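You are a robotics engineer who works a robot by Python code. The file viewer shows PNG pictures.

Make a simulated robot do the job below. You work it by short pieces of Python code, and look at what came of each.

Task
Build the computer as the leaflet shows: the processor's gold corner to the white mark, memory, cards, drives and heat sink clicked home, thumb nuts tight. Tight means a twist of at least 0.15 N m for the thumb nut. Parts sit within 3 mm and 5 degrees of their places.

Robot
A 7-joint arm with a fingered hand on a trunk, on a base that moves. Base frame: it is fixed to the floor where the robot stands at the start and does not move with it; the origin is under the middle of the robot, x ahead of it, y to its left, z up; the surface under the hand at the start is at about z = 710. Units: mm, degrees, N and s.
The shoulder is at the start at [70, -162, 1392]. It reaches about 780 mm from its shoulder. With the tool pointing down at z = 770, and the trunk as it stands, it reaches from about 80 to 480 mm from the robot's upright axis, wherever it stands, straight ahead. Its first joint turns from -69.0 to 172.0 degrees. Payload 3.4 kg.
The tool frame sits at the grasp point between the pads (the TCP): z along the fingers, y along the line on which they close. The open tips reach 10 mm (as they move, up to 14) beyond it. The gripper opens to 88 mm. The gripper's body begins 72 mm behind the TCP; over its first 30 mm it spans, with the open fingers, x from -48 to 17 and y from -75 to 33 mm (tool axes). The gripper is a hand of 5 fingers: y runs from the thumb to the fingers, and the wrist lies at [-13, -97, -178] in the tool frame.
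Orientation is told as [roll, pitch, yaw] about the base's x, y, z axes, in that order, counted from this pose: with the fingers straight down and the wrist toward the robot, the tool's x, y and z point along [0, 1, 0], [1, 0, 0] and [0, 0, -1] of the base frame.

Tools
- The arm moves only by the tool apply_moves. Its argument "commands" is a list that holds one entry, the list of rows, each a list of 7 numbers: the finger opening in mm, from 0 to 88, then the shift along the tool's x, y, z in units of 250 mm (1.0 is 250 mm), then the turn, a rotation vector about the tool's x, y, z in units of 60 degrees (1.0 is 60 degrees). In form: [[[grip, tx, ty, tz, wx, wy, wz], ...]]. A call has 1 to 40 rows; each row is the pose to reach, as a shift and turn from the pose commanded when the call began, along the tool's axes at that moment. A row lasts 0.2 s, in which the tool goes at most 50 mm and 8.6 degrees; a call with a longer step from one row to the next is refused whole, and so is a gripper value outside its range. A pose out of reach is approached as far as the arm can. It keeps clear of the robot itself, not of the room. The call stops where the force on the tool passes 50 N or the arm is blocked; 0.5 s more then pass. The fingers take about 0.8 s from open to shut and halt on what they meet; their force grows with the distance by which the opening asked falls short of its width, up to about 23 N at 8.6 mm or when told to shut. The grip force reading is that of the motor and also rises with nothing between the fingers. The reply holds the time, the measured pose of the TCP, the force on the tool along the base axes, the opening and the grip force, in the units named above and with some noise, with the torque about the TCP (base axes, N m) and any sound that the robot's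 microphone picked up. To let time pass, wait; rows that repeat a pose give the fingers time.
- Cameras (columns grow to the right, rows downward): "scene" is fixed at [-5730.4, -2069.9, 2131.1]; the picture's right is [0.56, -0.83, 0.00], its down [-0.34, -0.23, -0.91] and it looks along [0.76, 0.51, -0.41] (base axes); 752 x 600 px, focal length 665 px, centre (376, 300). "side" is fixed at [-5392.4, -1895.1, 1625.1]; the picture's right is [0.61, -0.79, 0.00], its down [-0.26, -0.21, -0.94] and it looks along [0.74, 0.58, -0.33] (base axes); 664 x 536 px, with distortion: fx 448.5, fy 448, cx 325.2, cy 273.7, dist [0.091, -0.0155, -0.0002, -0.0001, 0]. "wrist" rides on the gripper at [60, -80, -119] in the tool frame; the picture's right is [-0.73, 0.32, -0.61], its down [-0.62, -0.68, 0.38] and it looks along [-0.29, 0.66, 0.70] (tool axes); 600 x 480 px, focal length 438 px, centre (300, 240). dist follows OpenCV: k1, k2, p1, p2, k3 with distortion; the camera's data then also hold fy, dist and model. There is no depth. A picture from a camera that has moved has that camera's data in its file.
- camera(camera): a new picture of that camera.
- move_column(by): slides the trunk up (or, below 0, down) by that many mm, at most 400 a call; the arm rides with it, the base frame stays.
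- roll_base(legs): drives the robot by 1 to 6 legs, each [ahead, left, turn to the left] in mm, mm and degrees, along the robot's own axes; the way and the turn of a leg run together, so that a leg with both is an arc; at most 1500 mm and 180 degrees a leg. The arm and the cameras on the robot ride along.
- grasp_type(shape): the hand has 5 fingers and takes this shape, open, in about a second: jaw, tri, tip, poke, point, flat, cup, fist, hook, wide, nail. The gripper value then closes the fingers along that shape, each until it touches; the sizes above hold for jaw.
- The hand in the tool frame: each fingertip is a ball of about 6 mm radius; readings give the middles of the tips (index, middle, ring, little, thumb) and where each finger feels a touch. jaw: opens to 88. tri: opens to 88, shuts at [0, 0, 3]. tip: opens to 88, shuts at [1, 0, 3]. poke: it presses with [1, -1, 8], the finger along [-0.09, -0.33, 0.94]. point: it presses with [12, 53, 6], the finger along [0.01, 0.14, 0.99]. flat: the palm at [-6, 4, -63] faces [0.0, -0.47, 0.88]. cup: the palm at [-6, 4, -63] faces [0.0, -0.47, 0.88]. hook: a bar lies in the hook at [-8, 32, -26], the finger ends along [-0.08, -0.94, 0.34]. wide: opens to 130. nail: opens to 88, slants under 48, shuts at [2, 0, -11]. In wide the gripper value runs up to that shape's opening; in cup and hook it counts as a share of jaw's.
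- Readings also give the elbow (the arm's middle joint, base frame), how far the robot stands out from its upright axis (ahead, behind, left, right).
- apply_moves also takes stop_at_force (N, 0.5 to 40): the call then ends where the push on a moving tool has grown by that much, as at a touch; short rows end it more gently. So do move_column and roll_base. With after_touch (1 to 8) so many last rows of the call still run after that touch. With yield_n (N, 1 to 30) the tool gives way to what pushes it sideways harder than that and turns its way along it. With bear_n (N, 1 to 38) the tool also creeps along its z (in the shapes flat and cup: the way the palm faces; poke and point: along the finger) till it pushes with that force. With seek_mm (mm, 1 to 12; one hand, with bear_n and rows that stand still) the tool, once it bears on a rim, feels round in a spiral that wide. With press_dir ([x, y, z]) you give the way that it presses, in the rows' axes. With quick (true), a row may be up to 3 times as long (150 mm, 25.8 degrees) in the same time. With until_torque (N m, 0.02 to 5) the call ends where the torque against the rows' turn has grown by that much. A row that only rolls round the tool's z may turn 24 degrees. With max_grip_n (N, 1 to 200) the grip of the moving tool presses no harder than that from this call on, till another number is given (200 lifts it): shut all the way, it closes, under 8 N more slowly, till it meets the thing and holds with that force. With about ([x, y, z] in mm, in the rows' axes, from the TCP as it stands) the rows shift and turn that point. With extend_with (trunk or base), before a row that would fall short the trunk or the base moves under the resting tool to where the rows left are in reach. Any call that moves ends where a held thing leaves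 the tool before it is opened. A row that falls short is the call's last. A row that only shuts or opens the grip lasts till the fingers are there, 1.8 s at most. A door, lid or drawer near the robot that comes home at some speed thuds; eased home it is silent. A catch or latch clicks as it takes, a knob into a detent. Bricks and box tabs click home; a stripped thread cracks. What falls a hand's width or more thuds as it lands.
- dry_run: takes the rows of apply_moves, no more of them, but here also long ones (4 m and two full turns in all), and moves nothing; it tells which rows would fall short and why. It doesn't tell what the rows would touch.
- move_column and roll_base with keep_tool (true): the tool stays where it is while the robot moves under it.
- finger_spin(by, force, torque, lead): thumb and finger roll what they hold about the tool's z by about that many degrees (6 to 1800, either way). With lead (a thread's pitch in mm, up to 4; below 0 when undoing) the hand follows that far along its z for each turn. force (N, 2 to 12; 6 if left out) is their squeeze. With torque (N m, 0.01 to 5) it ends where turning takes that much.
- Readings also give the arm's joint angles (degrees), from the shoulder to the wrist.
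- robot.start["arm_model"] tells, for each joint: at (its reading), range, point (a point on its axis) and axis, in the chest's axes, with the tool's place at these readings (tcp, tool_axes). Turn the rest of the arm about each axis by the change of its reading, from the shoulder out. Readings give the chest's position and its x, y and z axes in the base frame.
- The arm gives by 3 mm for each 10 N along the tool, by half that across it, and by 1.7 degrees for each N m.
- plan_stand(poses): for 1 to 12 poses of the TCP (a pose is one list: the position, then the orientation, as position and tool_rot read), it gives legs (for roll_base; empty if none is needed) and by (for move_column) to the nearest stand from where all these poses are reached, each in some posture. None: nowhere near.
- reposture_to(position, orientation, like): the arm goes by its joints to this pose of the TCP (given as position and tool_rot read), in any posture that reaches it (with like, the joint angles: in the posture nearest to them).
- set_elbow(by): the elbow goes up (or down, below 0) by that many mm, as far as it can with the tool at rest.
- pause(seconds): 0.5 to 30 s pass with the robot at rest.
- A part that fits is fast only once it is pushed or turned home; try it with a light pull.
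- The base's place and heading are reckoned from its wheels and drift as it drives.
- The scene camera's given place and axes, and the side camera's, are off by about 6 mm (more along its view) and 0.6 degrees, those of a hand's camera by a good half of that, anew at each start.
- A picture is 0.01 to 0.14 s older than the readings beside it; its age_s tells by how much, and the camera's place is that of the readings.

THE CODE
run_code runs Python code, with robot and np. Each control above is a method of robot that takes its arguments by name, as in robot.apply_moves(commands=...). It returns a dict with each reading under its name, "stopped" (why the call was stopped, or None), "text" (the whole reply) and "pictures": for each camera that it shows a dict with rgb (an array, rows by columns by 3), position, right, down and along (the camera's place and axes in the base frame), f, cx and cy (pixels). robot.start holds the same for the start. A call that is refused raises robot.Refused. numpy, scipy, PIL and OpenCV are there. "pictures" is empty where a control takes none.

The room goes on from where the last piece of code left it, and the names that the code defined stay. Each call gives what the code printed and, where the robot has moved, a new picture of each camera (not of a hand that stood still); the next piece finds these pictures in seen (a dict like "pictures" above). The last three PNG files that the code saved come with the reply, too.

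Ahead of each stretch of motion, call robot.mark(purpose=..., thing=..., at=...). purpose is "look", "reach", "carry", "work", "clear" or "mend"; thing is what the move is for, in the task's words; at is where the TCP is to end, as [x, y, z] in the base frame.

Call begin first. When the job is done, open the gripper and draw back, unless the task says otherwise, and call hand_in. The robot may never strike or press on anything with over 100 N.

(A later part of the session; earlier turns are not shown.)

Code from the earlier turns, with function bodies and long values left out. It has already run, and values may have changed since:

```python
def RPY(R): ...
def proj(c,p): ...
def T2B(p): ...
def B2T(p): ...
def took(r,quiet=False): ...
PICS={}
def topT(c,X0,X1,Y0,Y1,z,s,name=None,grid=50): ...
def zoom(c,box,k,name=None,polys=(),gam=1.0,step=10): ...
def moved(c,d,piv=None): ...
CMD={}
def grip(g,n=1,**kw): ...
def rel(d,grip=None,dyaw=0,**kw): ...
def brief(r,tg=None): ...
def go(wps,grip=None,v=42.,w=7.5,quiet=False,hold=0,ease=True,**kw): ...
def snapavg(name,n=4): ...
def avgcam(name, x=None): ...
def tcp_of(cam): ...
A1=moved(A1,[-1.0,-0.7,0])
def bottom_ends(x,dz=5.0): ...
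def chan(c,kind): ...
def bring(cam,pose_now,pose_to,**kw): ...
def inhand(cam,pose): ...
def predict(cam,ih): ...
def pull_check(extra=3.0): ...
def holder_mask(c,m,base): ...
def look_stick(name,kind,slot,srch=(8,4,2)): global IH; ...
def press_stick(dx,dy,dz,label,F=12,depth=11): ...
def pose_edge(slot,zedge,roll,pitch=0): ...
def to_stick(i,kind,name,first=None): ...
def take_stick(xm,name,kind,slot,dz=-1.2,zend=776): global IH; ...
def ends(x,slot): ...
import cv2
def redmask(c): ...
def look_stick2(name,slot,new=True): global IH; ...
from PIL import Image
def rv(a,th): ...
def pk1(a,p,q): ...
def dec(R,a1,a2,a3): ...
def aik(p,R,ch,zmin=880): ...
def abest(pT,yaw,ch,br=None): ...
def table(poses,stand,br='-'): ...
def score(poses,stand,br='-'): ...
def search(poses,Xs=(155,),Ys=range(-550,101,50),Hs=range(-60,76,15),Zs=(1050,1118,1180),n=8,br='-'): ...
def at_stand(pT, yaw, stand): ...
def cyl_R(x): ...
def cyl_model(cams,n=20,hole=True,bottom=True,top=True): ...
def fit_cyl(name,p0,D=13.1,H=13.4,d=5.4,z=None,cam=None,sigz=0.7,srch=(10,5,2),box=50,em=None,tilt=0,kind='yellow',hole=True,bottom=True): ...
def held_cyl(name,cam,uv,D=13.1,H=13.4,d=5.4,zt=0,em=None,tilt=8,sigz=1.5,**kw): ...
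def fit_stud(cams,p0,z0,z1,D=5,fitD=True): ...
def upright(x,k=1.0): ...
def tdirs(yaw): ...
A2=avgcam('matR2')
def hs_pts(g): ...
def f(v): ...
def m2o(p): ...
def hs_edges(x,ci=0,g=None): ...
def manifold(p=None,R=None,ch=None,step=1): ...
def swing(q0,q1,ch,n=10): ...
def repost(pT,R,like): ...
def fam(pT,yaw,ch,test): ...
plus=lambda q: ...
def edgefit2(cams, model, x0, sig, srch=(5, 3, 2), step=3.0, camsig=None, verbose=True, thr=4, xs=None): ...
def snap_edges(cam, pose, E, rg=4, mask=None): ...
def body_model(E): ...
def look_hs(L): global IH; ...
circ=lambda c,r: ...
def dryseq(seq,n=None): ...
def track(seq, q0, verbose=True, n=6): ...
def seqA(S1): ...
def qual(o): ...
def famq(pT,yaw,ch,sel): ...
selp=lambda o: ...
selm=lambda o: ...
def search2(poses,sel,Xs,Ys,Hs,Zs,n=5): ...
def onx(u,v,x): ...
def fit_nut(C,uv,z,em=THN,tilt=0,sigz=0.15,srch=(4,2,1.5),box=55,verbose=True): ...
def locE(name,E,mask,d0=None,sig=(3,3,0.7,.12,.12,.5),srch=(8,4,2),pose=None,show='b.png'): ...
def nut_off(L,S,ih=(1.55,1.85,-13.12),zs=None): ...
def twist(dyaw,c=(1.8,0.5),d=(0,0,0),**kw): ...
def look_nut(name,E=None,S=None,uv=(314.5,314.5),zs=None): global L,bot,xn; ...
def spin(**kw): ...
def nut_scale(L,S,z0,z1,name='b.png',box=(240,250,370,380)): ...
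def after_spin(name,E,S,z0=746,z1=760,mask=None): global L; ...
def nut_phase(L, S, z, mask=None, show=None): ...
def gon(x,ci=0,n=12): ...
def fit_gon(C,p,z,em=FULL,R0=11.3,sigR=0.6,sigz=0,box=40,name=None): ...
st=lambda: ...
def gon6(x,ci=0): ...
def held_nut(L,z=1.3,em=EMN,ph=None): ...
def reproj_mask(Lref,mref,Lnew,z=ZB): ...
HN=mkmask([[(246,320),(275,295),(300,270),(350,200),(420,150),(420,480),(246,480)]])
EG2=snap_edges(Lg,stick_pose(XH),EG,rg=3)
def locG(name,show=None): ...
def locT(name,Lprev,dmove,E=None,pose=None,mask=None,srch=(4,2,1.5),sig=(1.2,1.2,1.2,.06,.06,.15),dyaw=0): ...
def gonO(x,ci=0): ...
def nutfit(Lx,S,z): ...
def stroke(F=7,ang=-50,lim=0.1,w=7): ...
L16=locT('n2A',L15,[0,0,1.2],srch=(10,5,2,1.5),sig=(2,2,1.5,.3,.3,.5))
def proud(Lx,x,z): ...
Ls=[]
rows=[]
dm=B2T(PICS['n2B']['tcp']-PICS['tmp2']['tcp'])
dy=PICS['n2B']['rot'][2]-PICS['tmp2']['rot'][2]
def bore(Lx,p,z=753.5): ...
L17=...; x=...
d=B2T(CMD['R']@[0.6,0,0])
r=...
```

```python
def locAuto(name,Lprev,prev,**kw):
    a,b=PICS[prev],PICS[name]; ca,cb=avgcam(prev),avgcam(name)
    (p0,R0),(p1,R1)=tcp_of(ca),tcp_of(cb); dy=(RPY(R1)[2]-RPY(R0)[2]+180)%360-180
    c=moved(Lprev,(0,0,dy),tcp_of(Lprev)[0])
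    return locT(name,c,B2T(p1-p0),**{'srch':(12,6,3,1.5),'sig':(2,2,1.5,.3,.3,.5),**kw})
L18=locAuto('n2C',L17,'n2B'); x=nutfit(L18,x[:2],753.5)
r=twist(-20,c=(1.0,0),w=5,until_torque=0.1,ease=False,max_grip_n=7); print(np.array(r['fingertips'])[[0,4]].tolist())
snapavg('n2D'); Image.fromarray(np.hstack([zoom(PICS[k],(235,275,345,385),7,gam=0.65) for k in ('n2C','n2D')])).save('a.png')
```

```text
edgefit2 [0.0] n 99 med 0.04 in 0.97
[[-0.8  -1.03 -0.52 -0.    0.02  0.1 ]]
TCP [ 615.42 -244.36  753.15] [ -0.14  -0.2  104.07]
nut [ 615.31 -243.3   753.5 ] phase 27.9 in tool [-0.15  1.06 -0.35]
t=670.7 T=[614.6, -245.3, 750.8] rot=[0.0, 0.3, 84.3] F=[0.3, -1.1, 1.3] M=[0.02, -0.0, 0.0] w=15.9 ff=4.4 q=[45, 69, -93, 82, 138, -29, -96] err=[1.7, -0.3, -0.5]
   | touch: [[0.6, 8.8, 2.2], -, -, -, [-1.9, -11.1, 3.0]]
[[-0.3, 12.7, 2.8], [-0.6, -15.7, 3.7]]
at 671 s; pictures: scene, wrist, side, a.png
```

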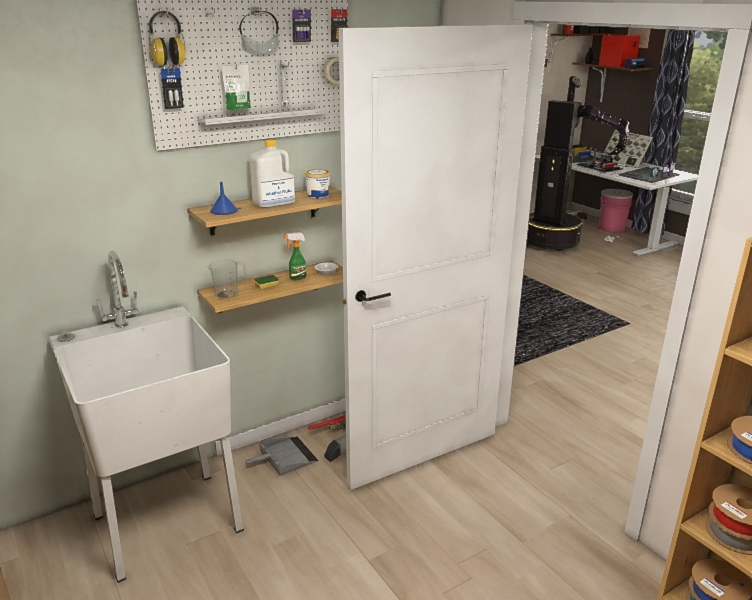

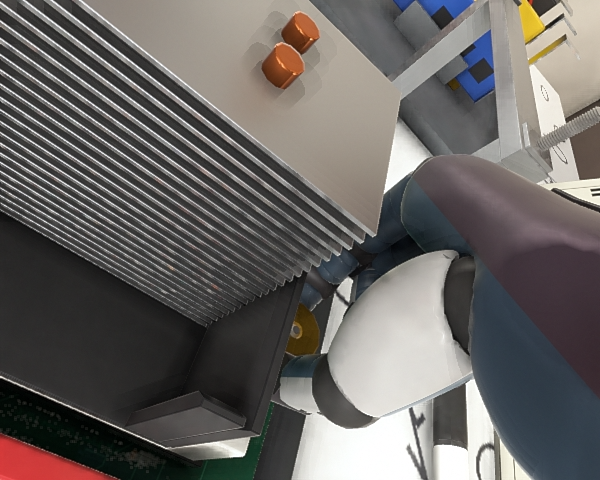

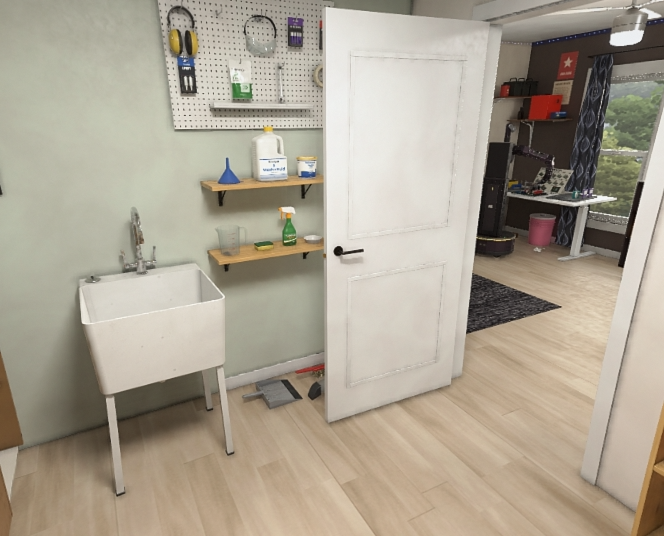

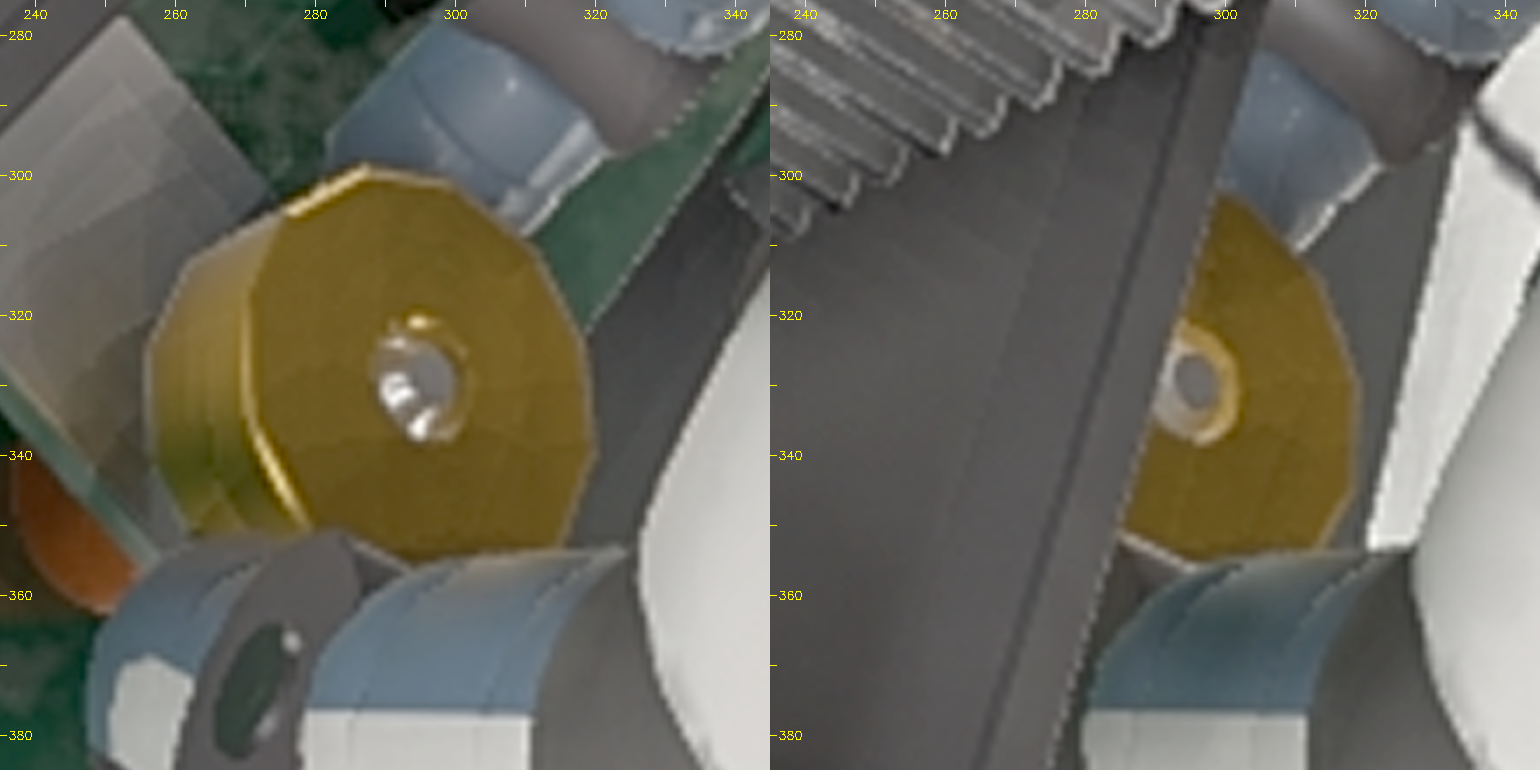

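```python
r=grip(7,n=1,max_grip_n=16); tp=np.array(r['fingertips']); print(tp[[0,4]].tolist())
if np.linalg.norm(tp[0]-tp[4])>24.5:
    r=twist(-26,c=(1.0,0),w=8,until_torque=0.2,ease=False); print(np.array(r['fingertips'])[[0,4]].tolist())
```

```text
t=671.4 T=[614.7, -245.4, 750.7] rot=[0.1, 0.2, 84.3] F=[0.7, -0.0, 0.4] M=[-0.01, -0.01, 0.02] w=14.9 ff=9.4 q=[45, 69, -93, 82, 138, -30, -96]
   | mean force: [0.42, -1.12, 0.17]
   | touch: [[-0.1, 9.4, 3.6], -, -, -, [-1.6, -11.0, 1.1]]
[[-0.3, 12.7, 2.8], [0.2, -15.1, 2.1]]
t=672.7 T=[614.2, -245.6, 751.2] rot=[0.0, -0.1, 58.6] F=[0.5, 2.2, 1.0] M=[-0.03, 0.01, -0.04] w=13.1 ff=15.7 q=[49, 73, -104, 92, 134, -4, -71] err=[1.4, -0.1, -0.1]
   | touch: [[3.9, 8.9, 3.3], -, -, -, [-3.1, -9.6, 1.8]]
[[4.1, 8.4, 2.5], [-2.8, -11.3, 0.8]]
at 673 s; pictures: scene, wrist, side
```

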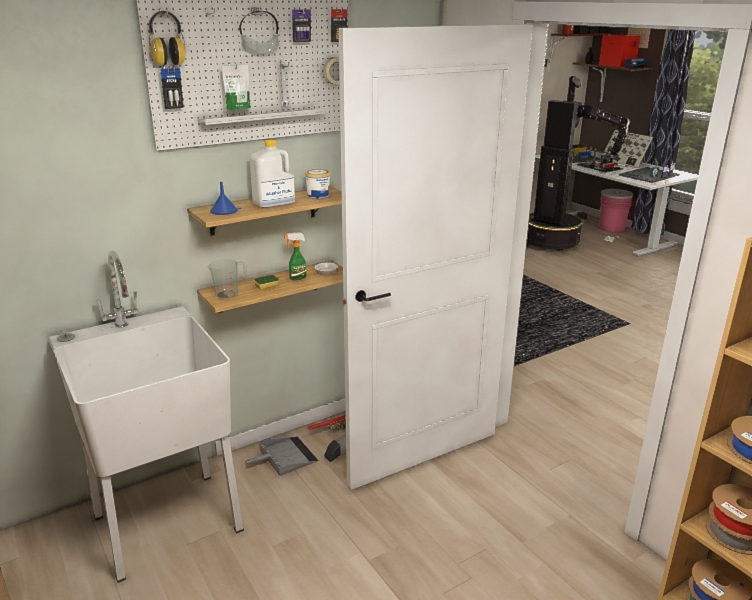

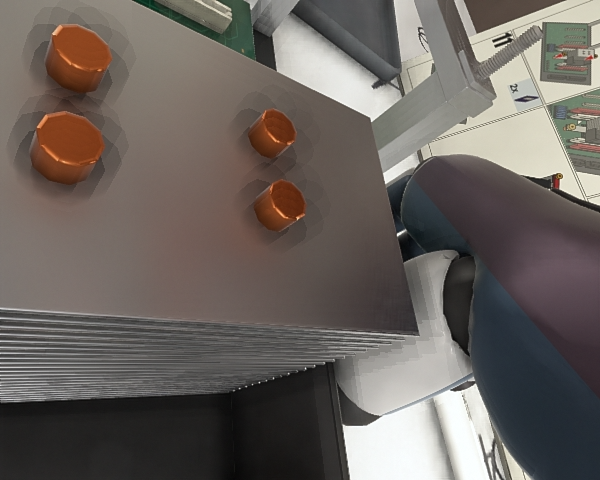

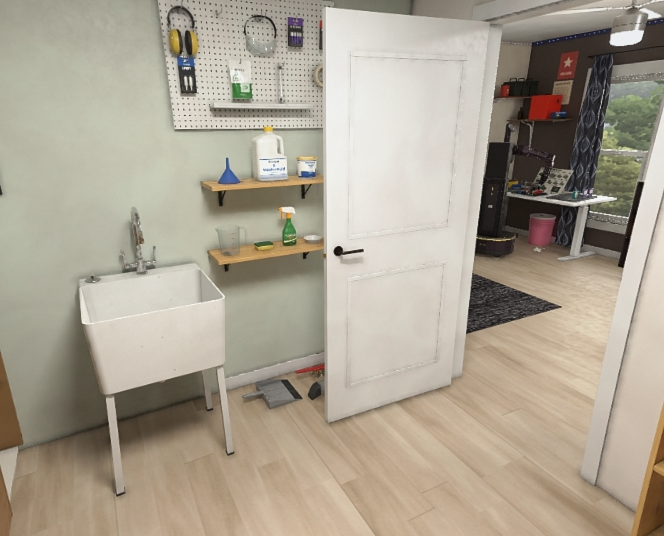

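```python
pS=PICS['n2C']['cp'].copy(); RS=PICS['n2C']['cR'].copy()
r=go([(CMD['p'],CMD['R'],25.)],max_grip_n=200,quiet=True); 
r=go([(pS+T2B([0.8,0.8,0.3]),RS,25.)],w=8); snapavg('n2E')
L19=locAuto('n2E',L18,'n2C'); x,im=bore(L19,x)
Image.fromarray(np.hstack([topT(Lx,600,631,-259,-228,753.5,16,grid=0) for Lx in (L16,L17,L18,L19)])).save('a.png')
```

```text
t=675.9 T=[614.1, -243.3, 752.9] rot=[0.1, 0.4, 104.2] F=[0.2, -0.0, -0.3] M=[-0.01, 0.02, 0.0] w=26.1 ff=0.0 q=[45, 65, -89, 74, 132, -47, -107] err=[0.3, 0.6, 1.3]
edgefit2 [0.0] n 101 med 0.04 in 0.98
[[ 1.27  0.48 -0.58  0.03 -0.03  0.04]]
TCP [ 616.77 -242.63  753.56] [ -0.18  -0.23 103.92]
nut [ 615.4  -243.18  753.5 ] phase 26.8 in tool [ 1.46 -0.2   0.05]
at 676 s; pictures: scene, wrist, side, a.png
```

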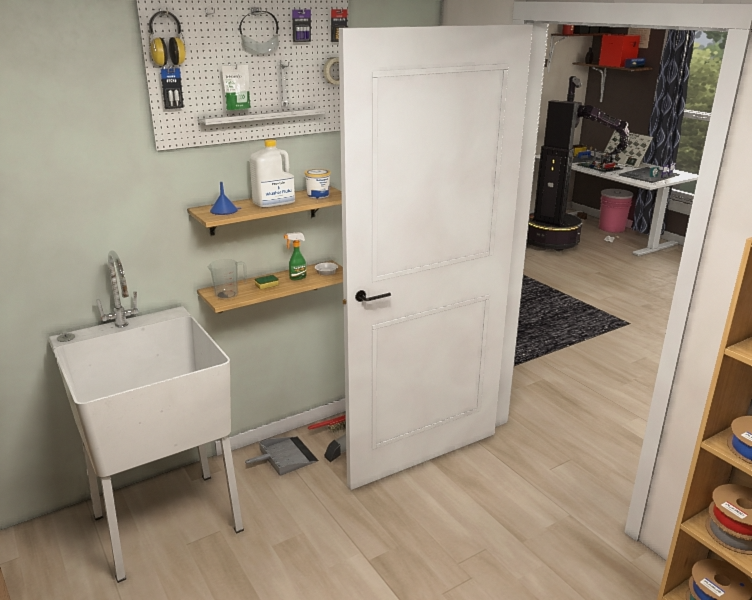

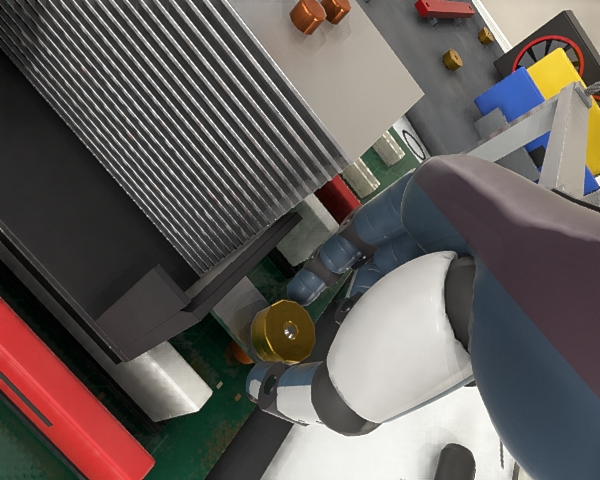

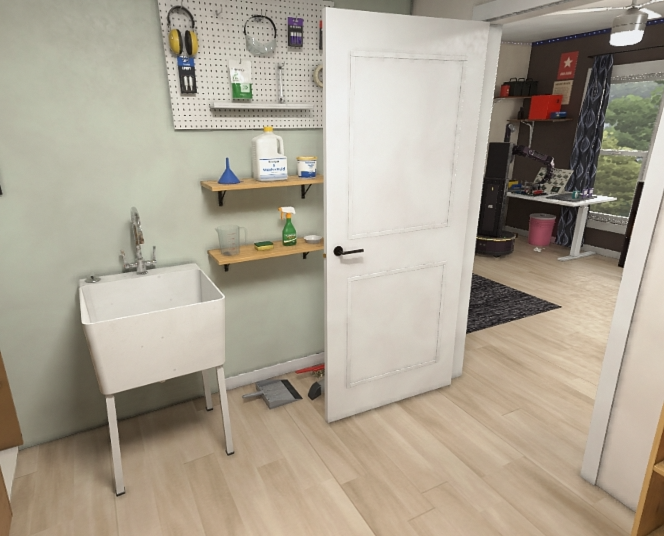

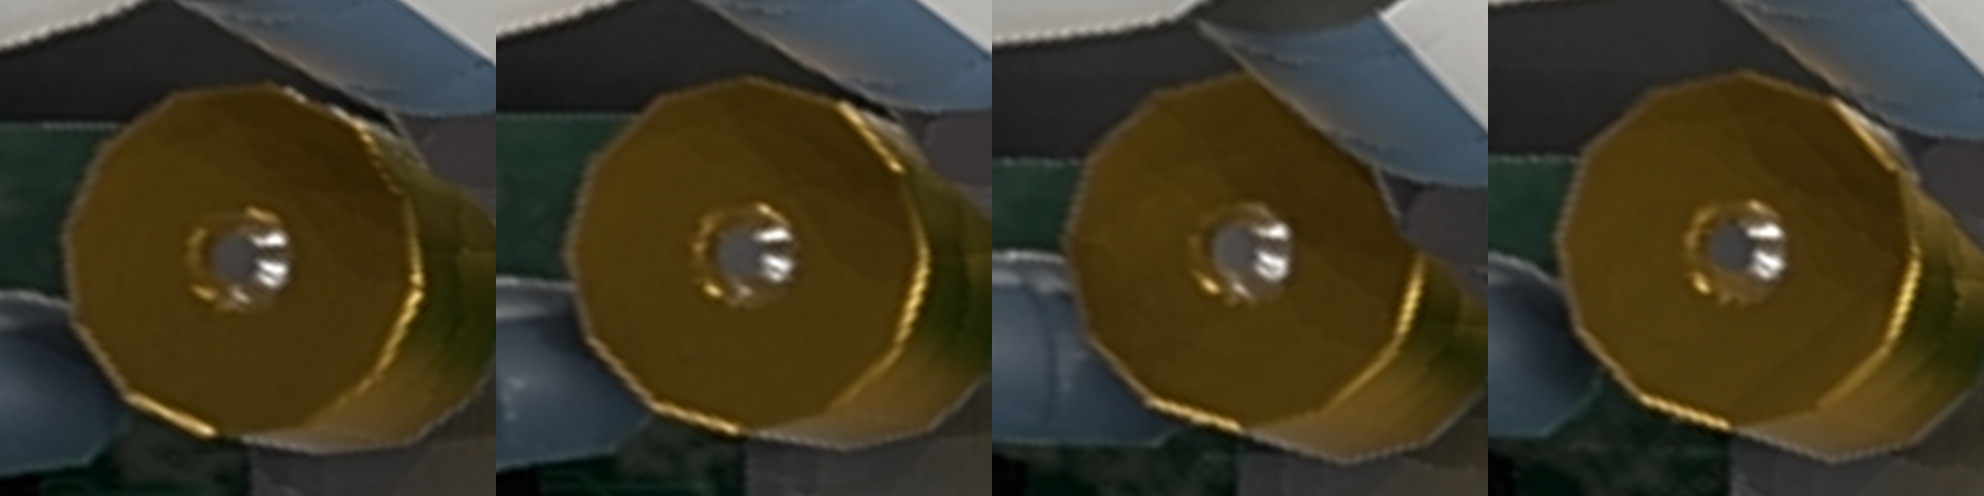

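```python
LD=locAuto('n2D',L18,'n2C',E=EG2[2:],mask=HN)
ims=[]
for Lx in (L18,LD,L19):
    im=topT(Lx,600,631,-259,-228,753.5,20,grid=0).copy(); im=(255*(im/255.)**0.6).astype(np.uint8)
    for a in np.radians(28+np.arange(12)*30):
        cv2.line(im,(int((-228+243.2-9*np.sin(a))*20),int((631-615.3-9*np.cos(a))*20)),(int((-228+243.2-13*np.sin(a))*20),int((631-615.3-13*np.cos(a))*20)),(255,0,0),1)
    ims.append(im)
Image.fromarray(np.hstack(ims)).save('a.png')
```

```text
edgefit2 [0.0] n 88 med 0.17 in 0.94
[[-0.06  0.54  0.07  0.17  0.04  0.23]]
TCP [ 615.83 -243.68  752.77] [-0.08 -0.37 84.25]
at 676 s; pictures: a.png
```

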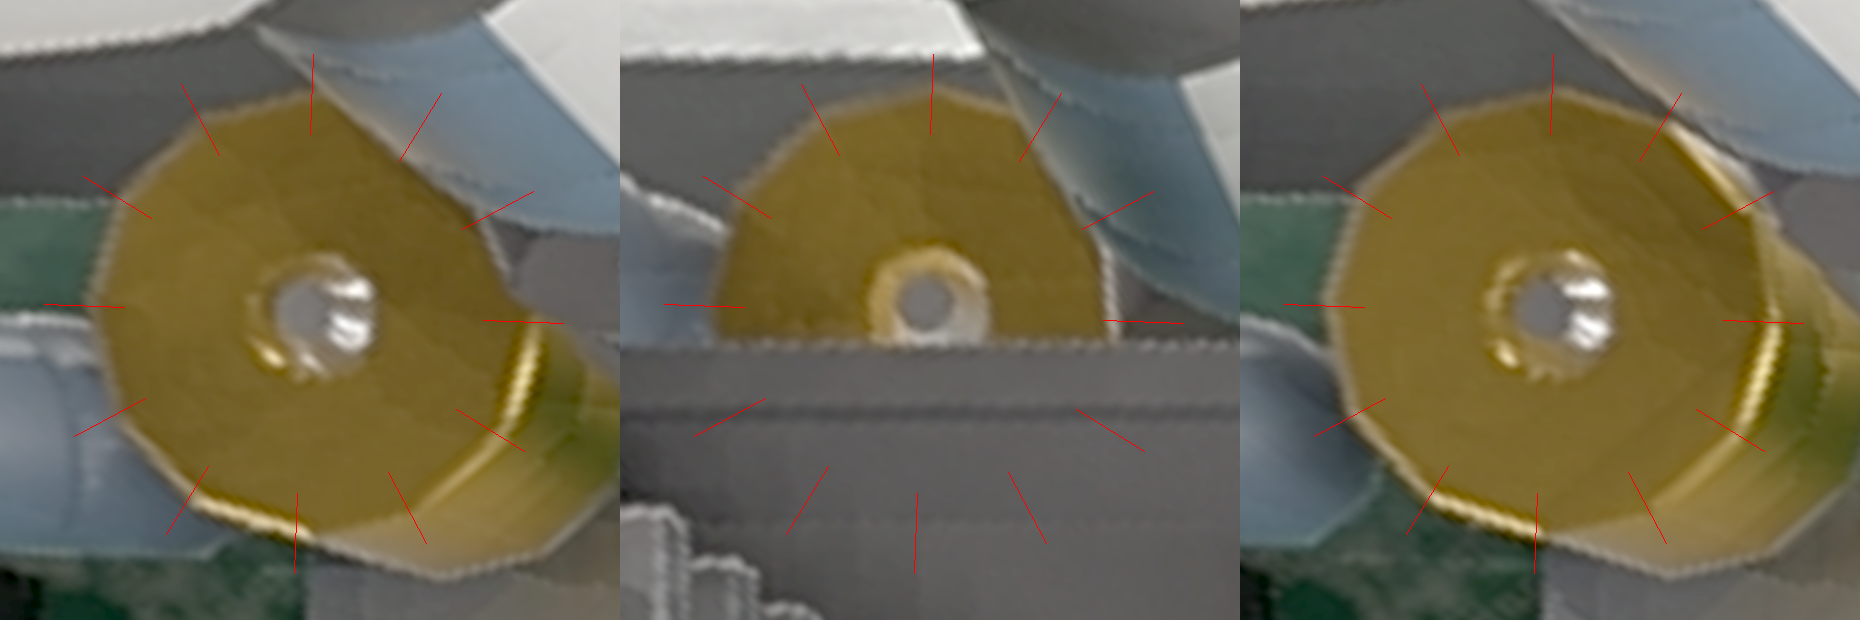

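```python
r=spin(by=100,force=9); print(r['fingertips']); snapavg('n2F')
L20=locAuto('n2F',L19,'n2E'); x,im=bore(L20,x)
Image.fromarray(np.hstack([topT(Lx,600,631,-259,-228,753.5,16,grid=0) for Lx in (L19,L20)])).save('a.png')
```

```text
t=683.2 T=[614.3, -242.7, 753.0] rot=[0.0, 0.3, 104.1] F=[-0.4, 0.6, 0.5] M=[-0.01, -0.0, 0.01] w=25.1 ff=0.0 q=[45, 64, -89, 74, 132, -47, -107]
   | mean force: [0.62, -1.11, 0.12]
   | fingers rolled: 49.0
   | strokes: 2
   | stopped: it turns too hard, or the strokes slip, at about 0.43 N m
[[0.1, 16.9, 2.5], [-7.6, -1.8, -42.6], [-20.9, -4.8, -50.1], [-30.4, -6.0, -55.1], [0.1, -19.6, 2.9]]
edgefit2 [0.0] n 101 med 0.06 in 0.97
[[ 0.44  0.03 -0.13  0.06  0.    0.15]]
TCP [ 617.23 -241.82  753.58] [ -0.19  -0.29 104.04]
nut [ 615.62 -242.97  753.51] phase 24.3 in tool [ 1.84 -0.73  0.07]
at 683 s; pictures: scene, wrist, side, a.png
```

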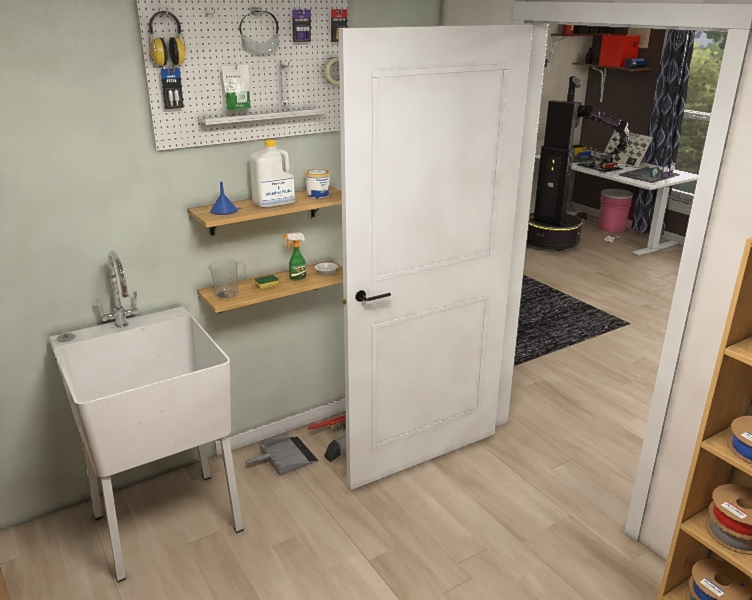

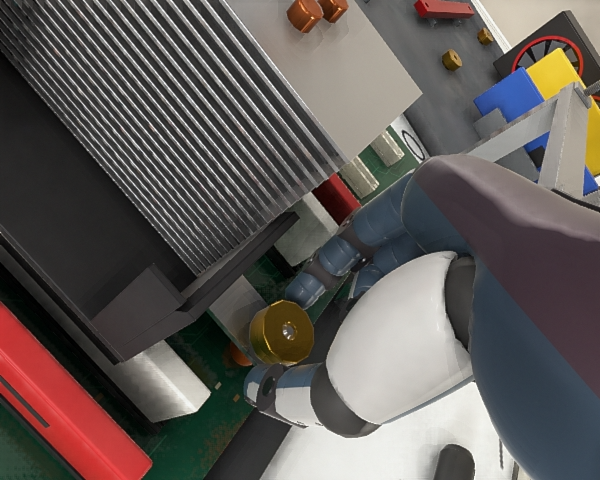

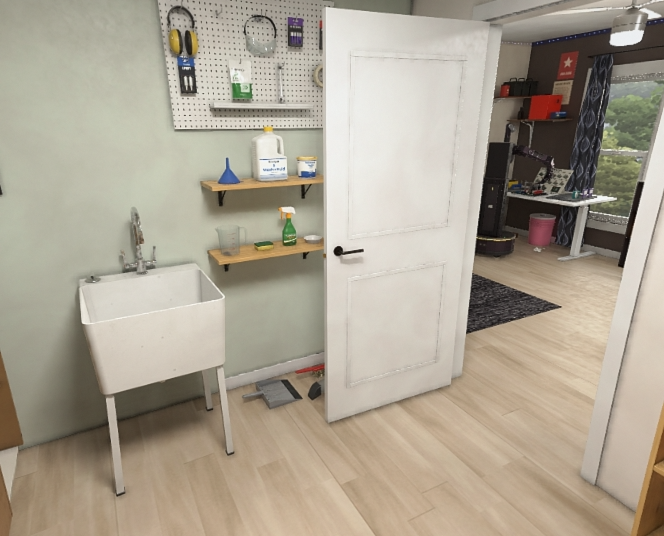

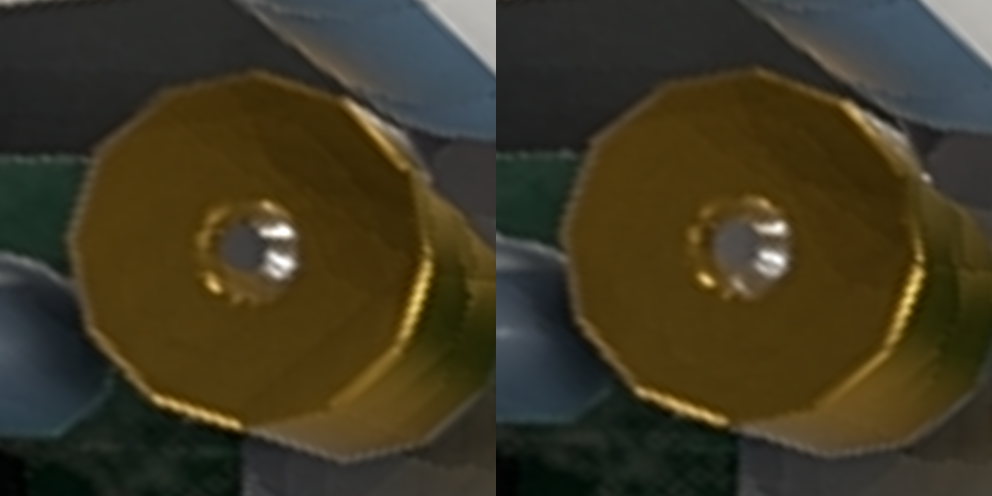

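```python
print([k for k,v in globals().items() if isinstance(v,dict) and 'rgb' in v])
Image.fromarray(np.hstack([A1['rgb'],A2['rgb'],PICS['matR2']['rgb']])).save('a.png')
Image.fromarray(np.hstack([zoom(PICS['leafR'],(0,0,600,480),2,step=50)])).save('b.png')
Image.fromarray(np.vstack([np.hstack([PICS[k]['rgb'] for k in ks]) for ks in (['hs0','hs1','hs2'],['hs3','hs4','hs5'])])).save('c.png')
```

```text
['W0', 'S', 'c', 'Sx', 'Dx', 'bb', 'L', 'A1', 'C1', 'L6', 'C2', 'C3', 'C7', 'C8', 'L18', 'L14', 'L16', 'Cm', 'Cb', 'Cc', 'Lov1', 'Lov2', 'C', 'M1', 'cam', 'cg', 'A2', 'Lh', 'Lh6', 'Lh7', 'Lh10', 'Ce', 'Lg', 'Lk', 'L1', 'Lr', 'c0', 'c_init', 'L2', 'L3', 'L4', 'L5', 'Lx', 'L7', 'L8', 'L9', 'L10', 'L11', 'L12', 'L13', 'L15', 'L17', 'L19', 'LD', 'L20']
at 683 s; pictures: a.png, b.png, c.png
```

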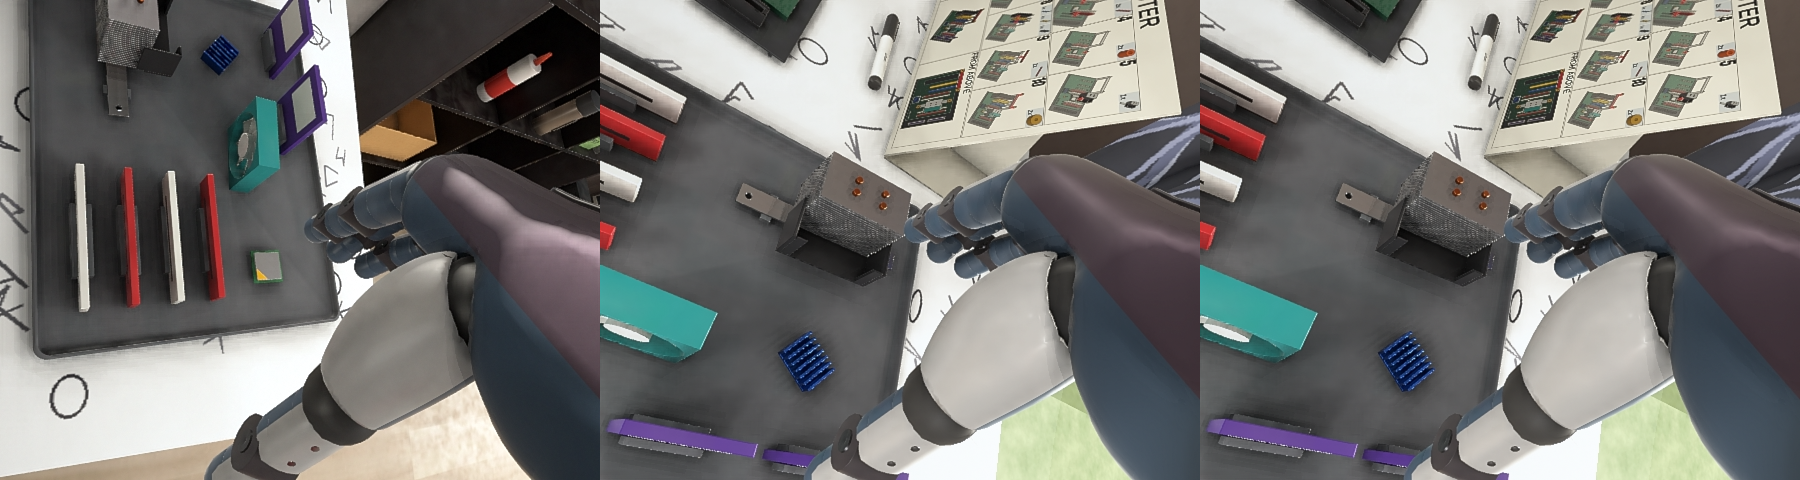

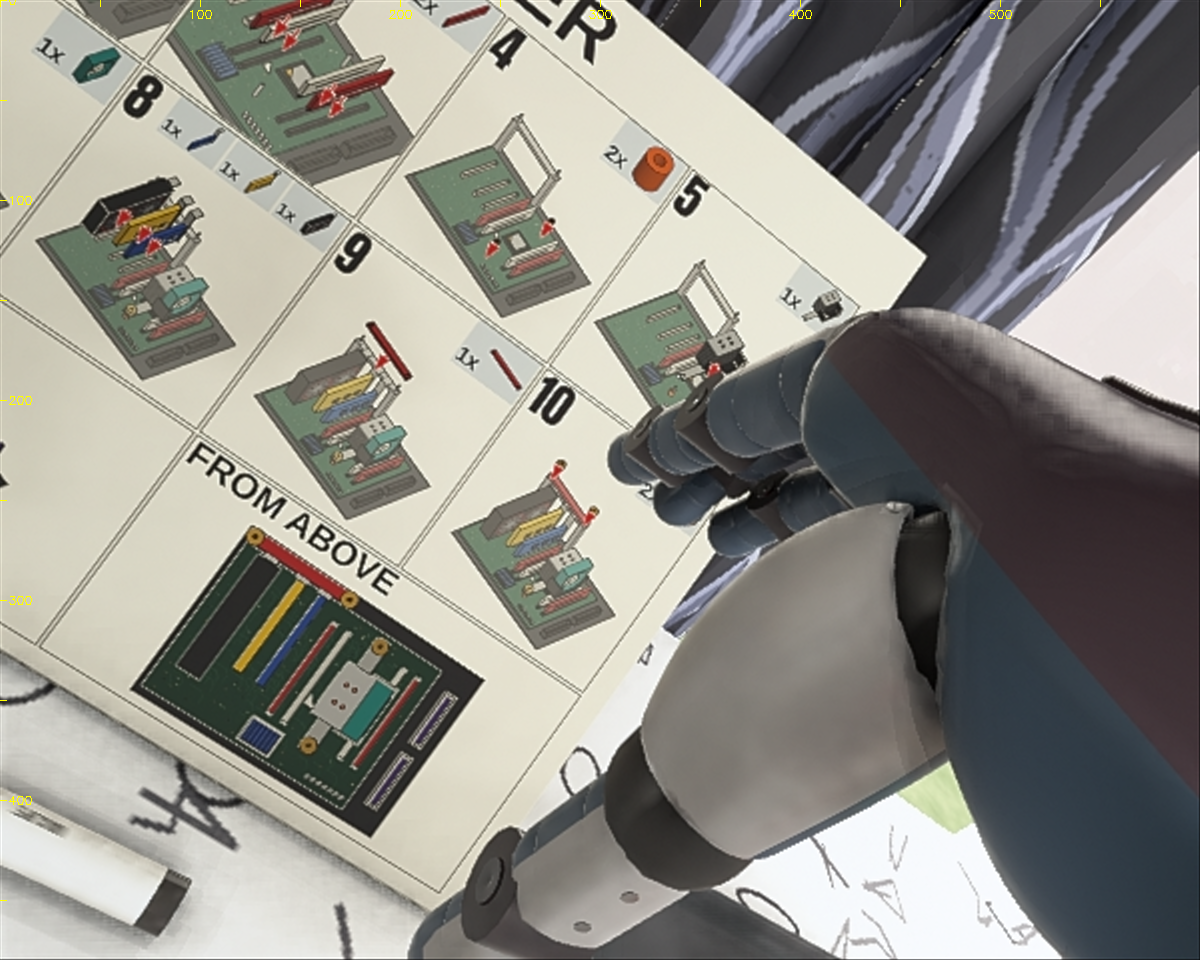

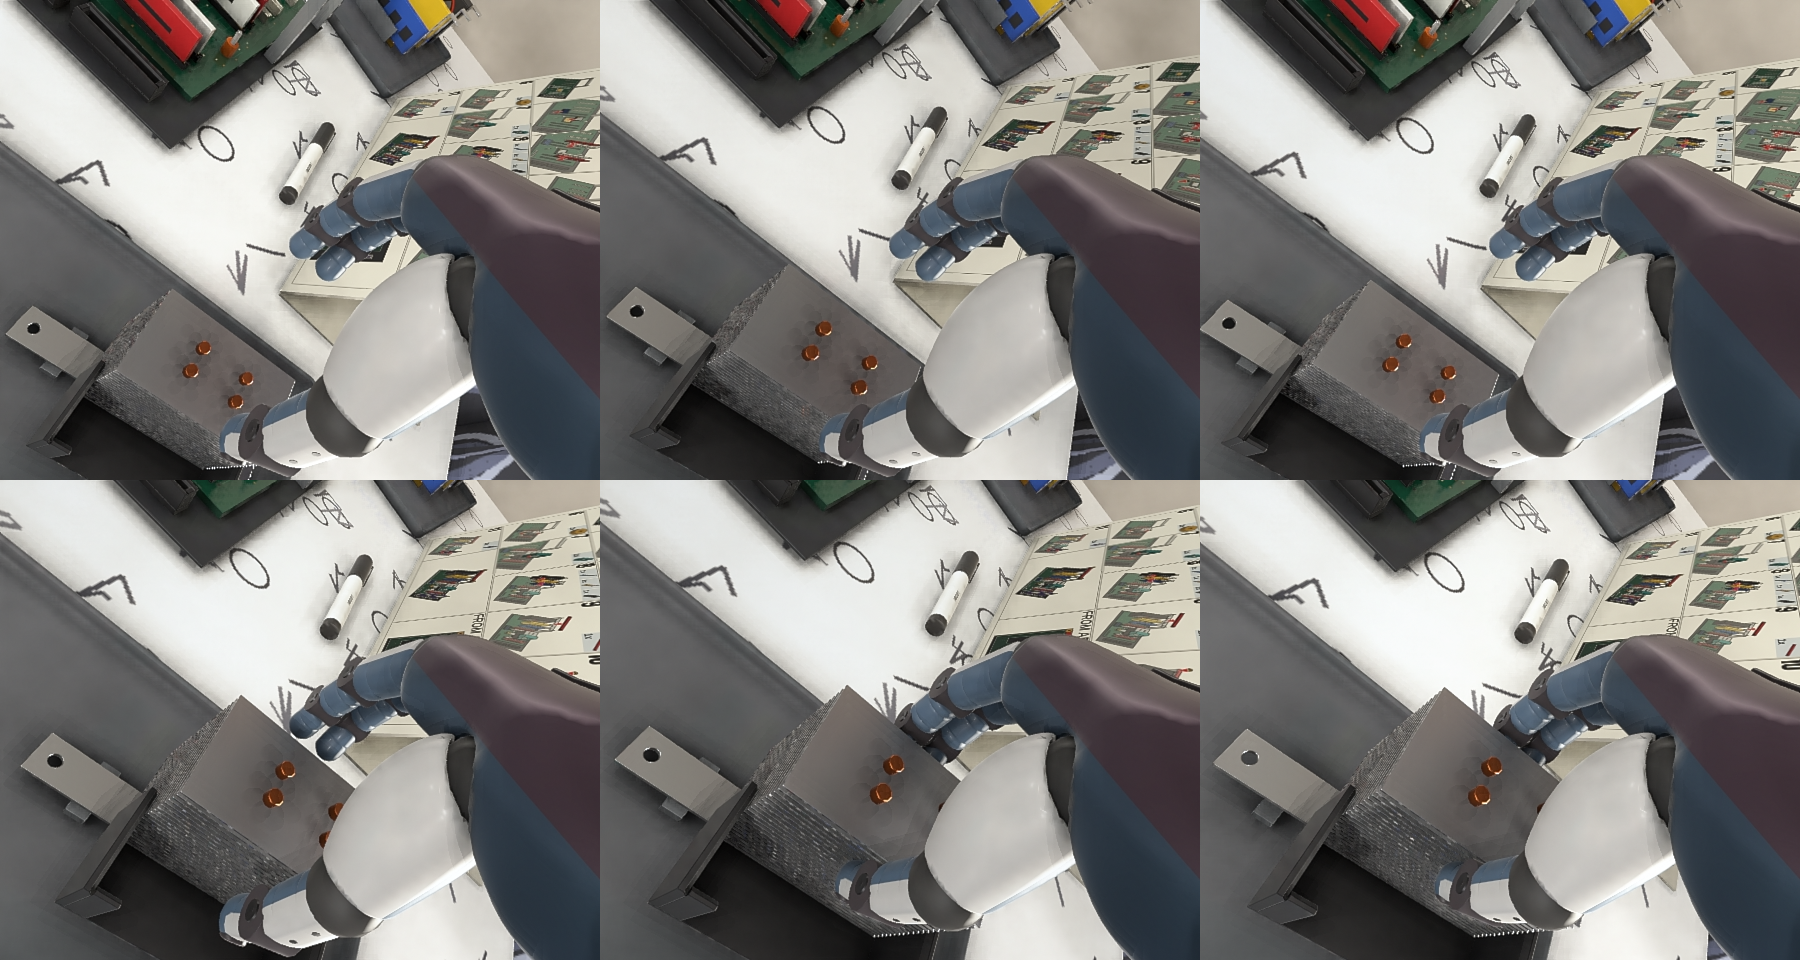

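```python
Image.fromarray(np.hstack([zoom(A1,(205,80,305,200),7,gam=0.7),zoom(A2,(0,250,140,370),7,gam=0.7)])).save('a.png')
c=dict(PICS['n2q']); zoom(c,(120,0,420,260),5,'b.png',gam=0.5)
c=dict(PICS['n2g']); Image.fromarray(np.hstack([zoom(PICS['hs7'],(20,280,280,480),4,gam=0.45),zoom(PICS['n2D'],(60,280,320,480),4,gam=0.45)])).save('c.png')
cand=[k for k in PICS if 'tcp' in PICS[k]]
for k in cand:
    c=avgcam(k); P=T2B([658,-689,780]); 
    if (P-c['position'])@c['along']>50:
        u,v=proj(c,P)
        if -20<u<620 and -20<v<500: print(k,round(u),round(v),round(np.linalg.norm(P-c['position'])))
```

```text
matR1 263 137 497
matR2 45 314 316
cpu1 492 474 264
cpu2 613 461 235
cpu7 571 473 241
cpu8 585 471 240
at 683 s; pictures: a.png, b.png
```

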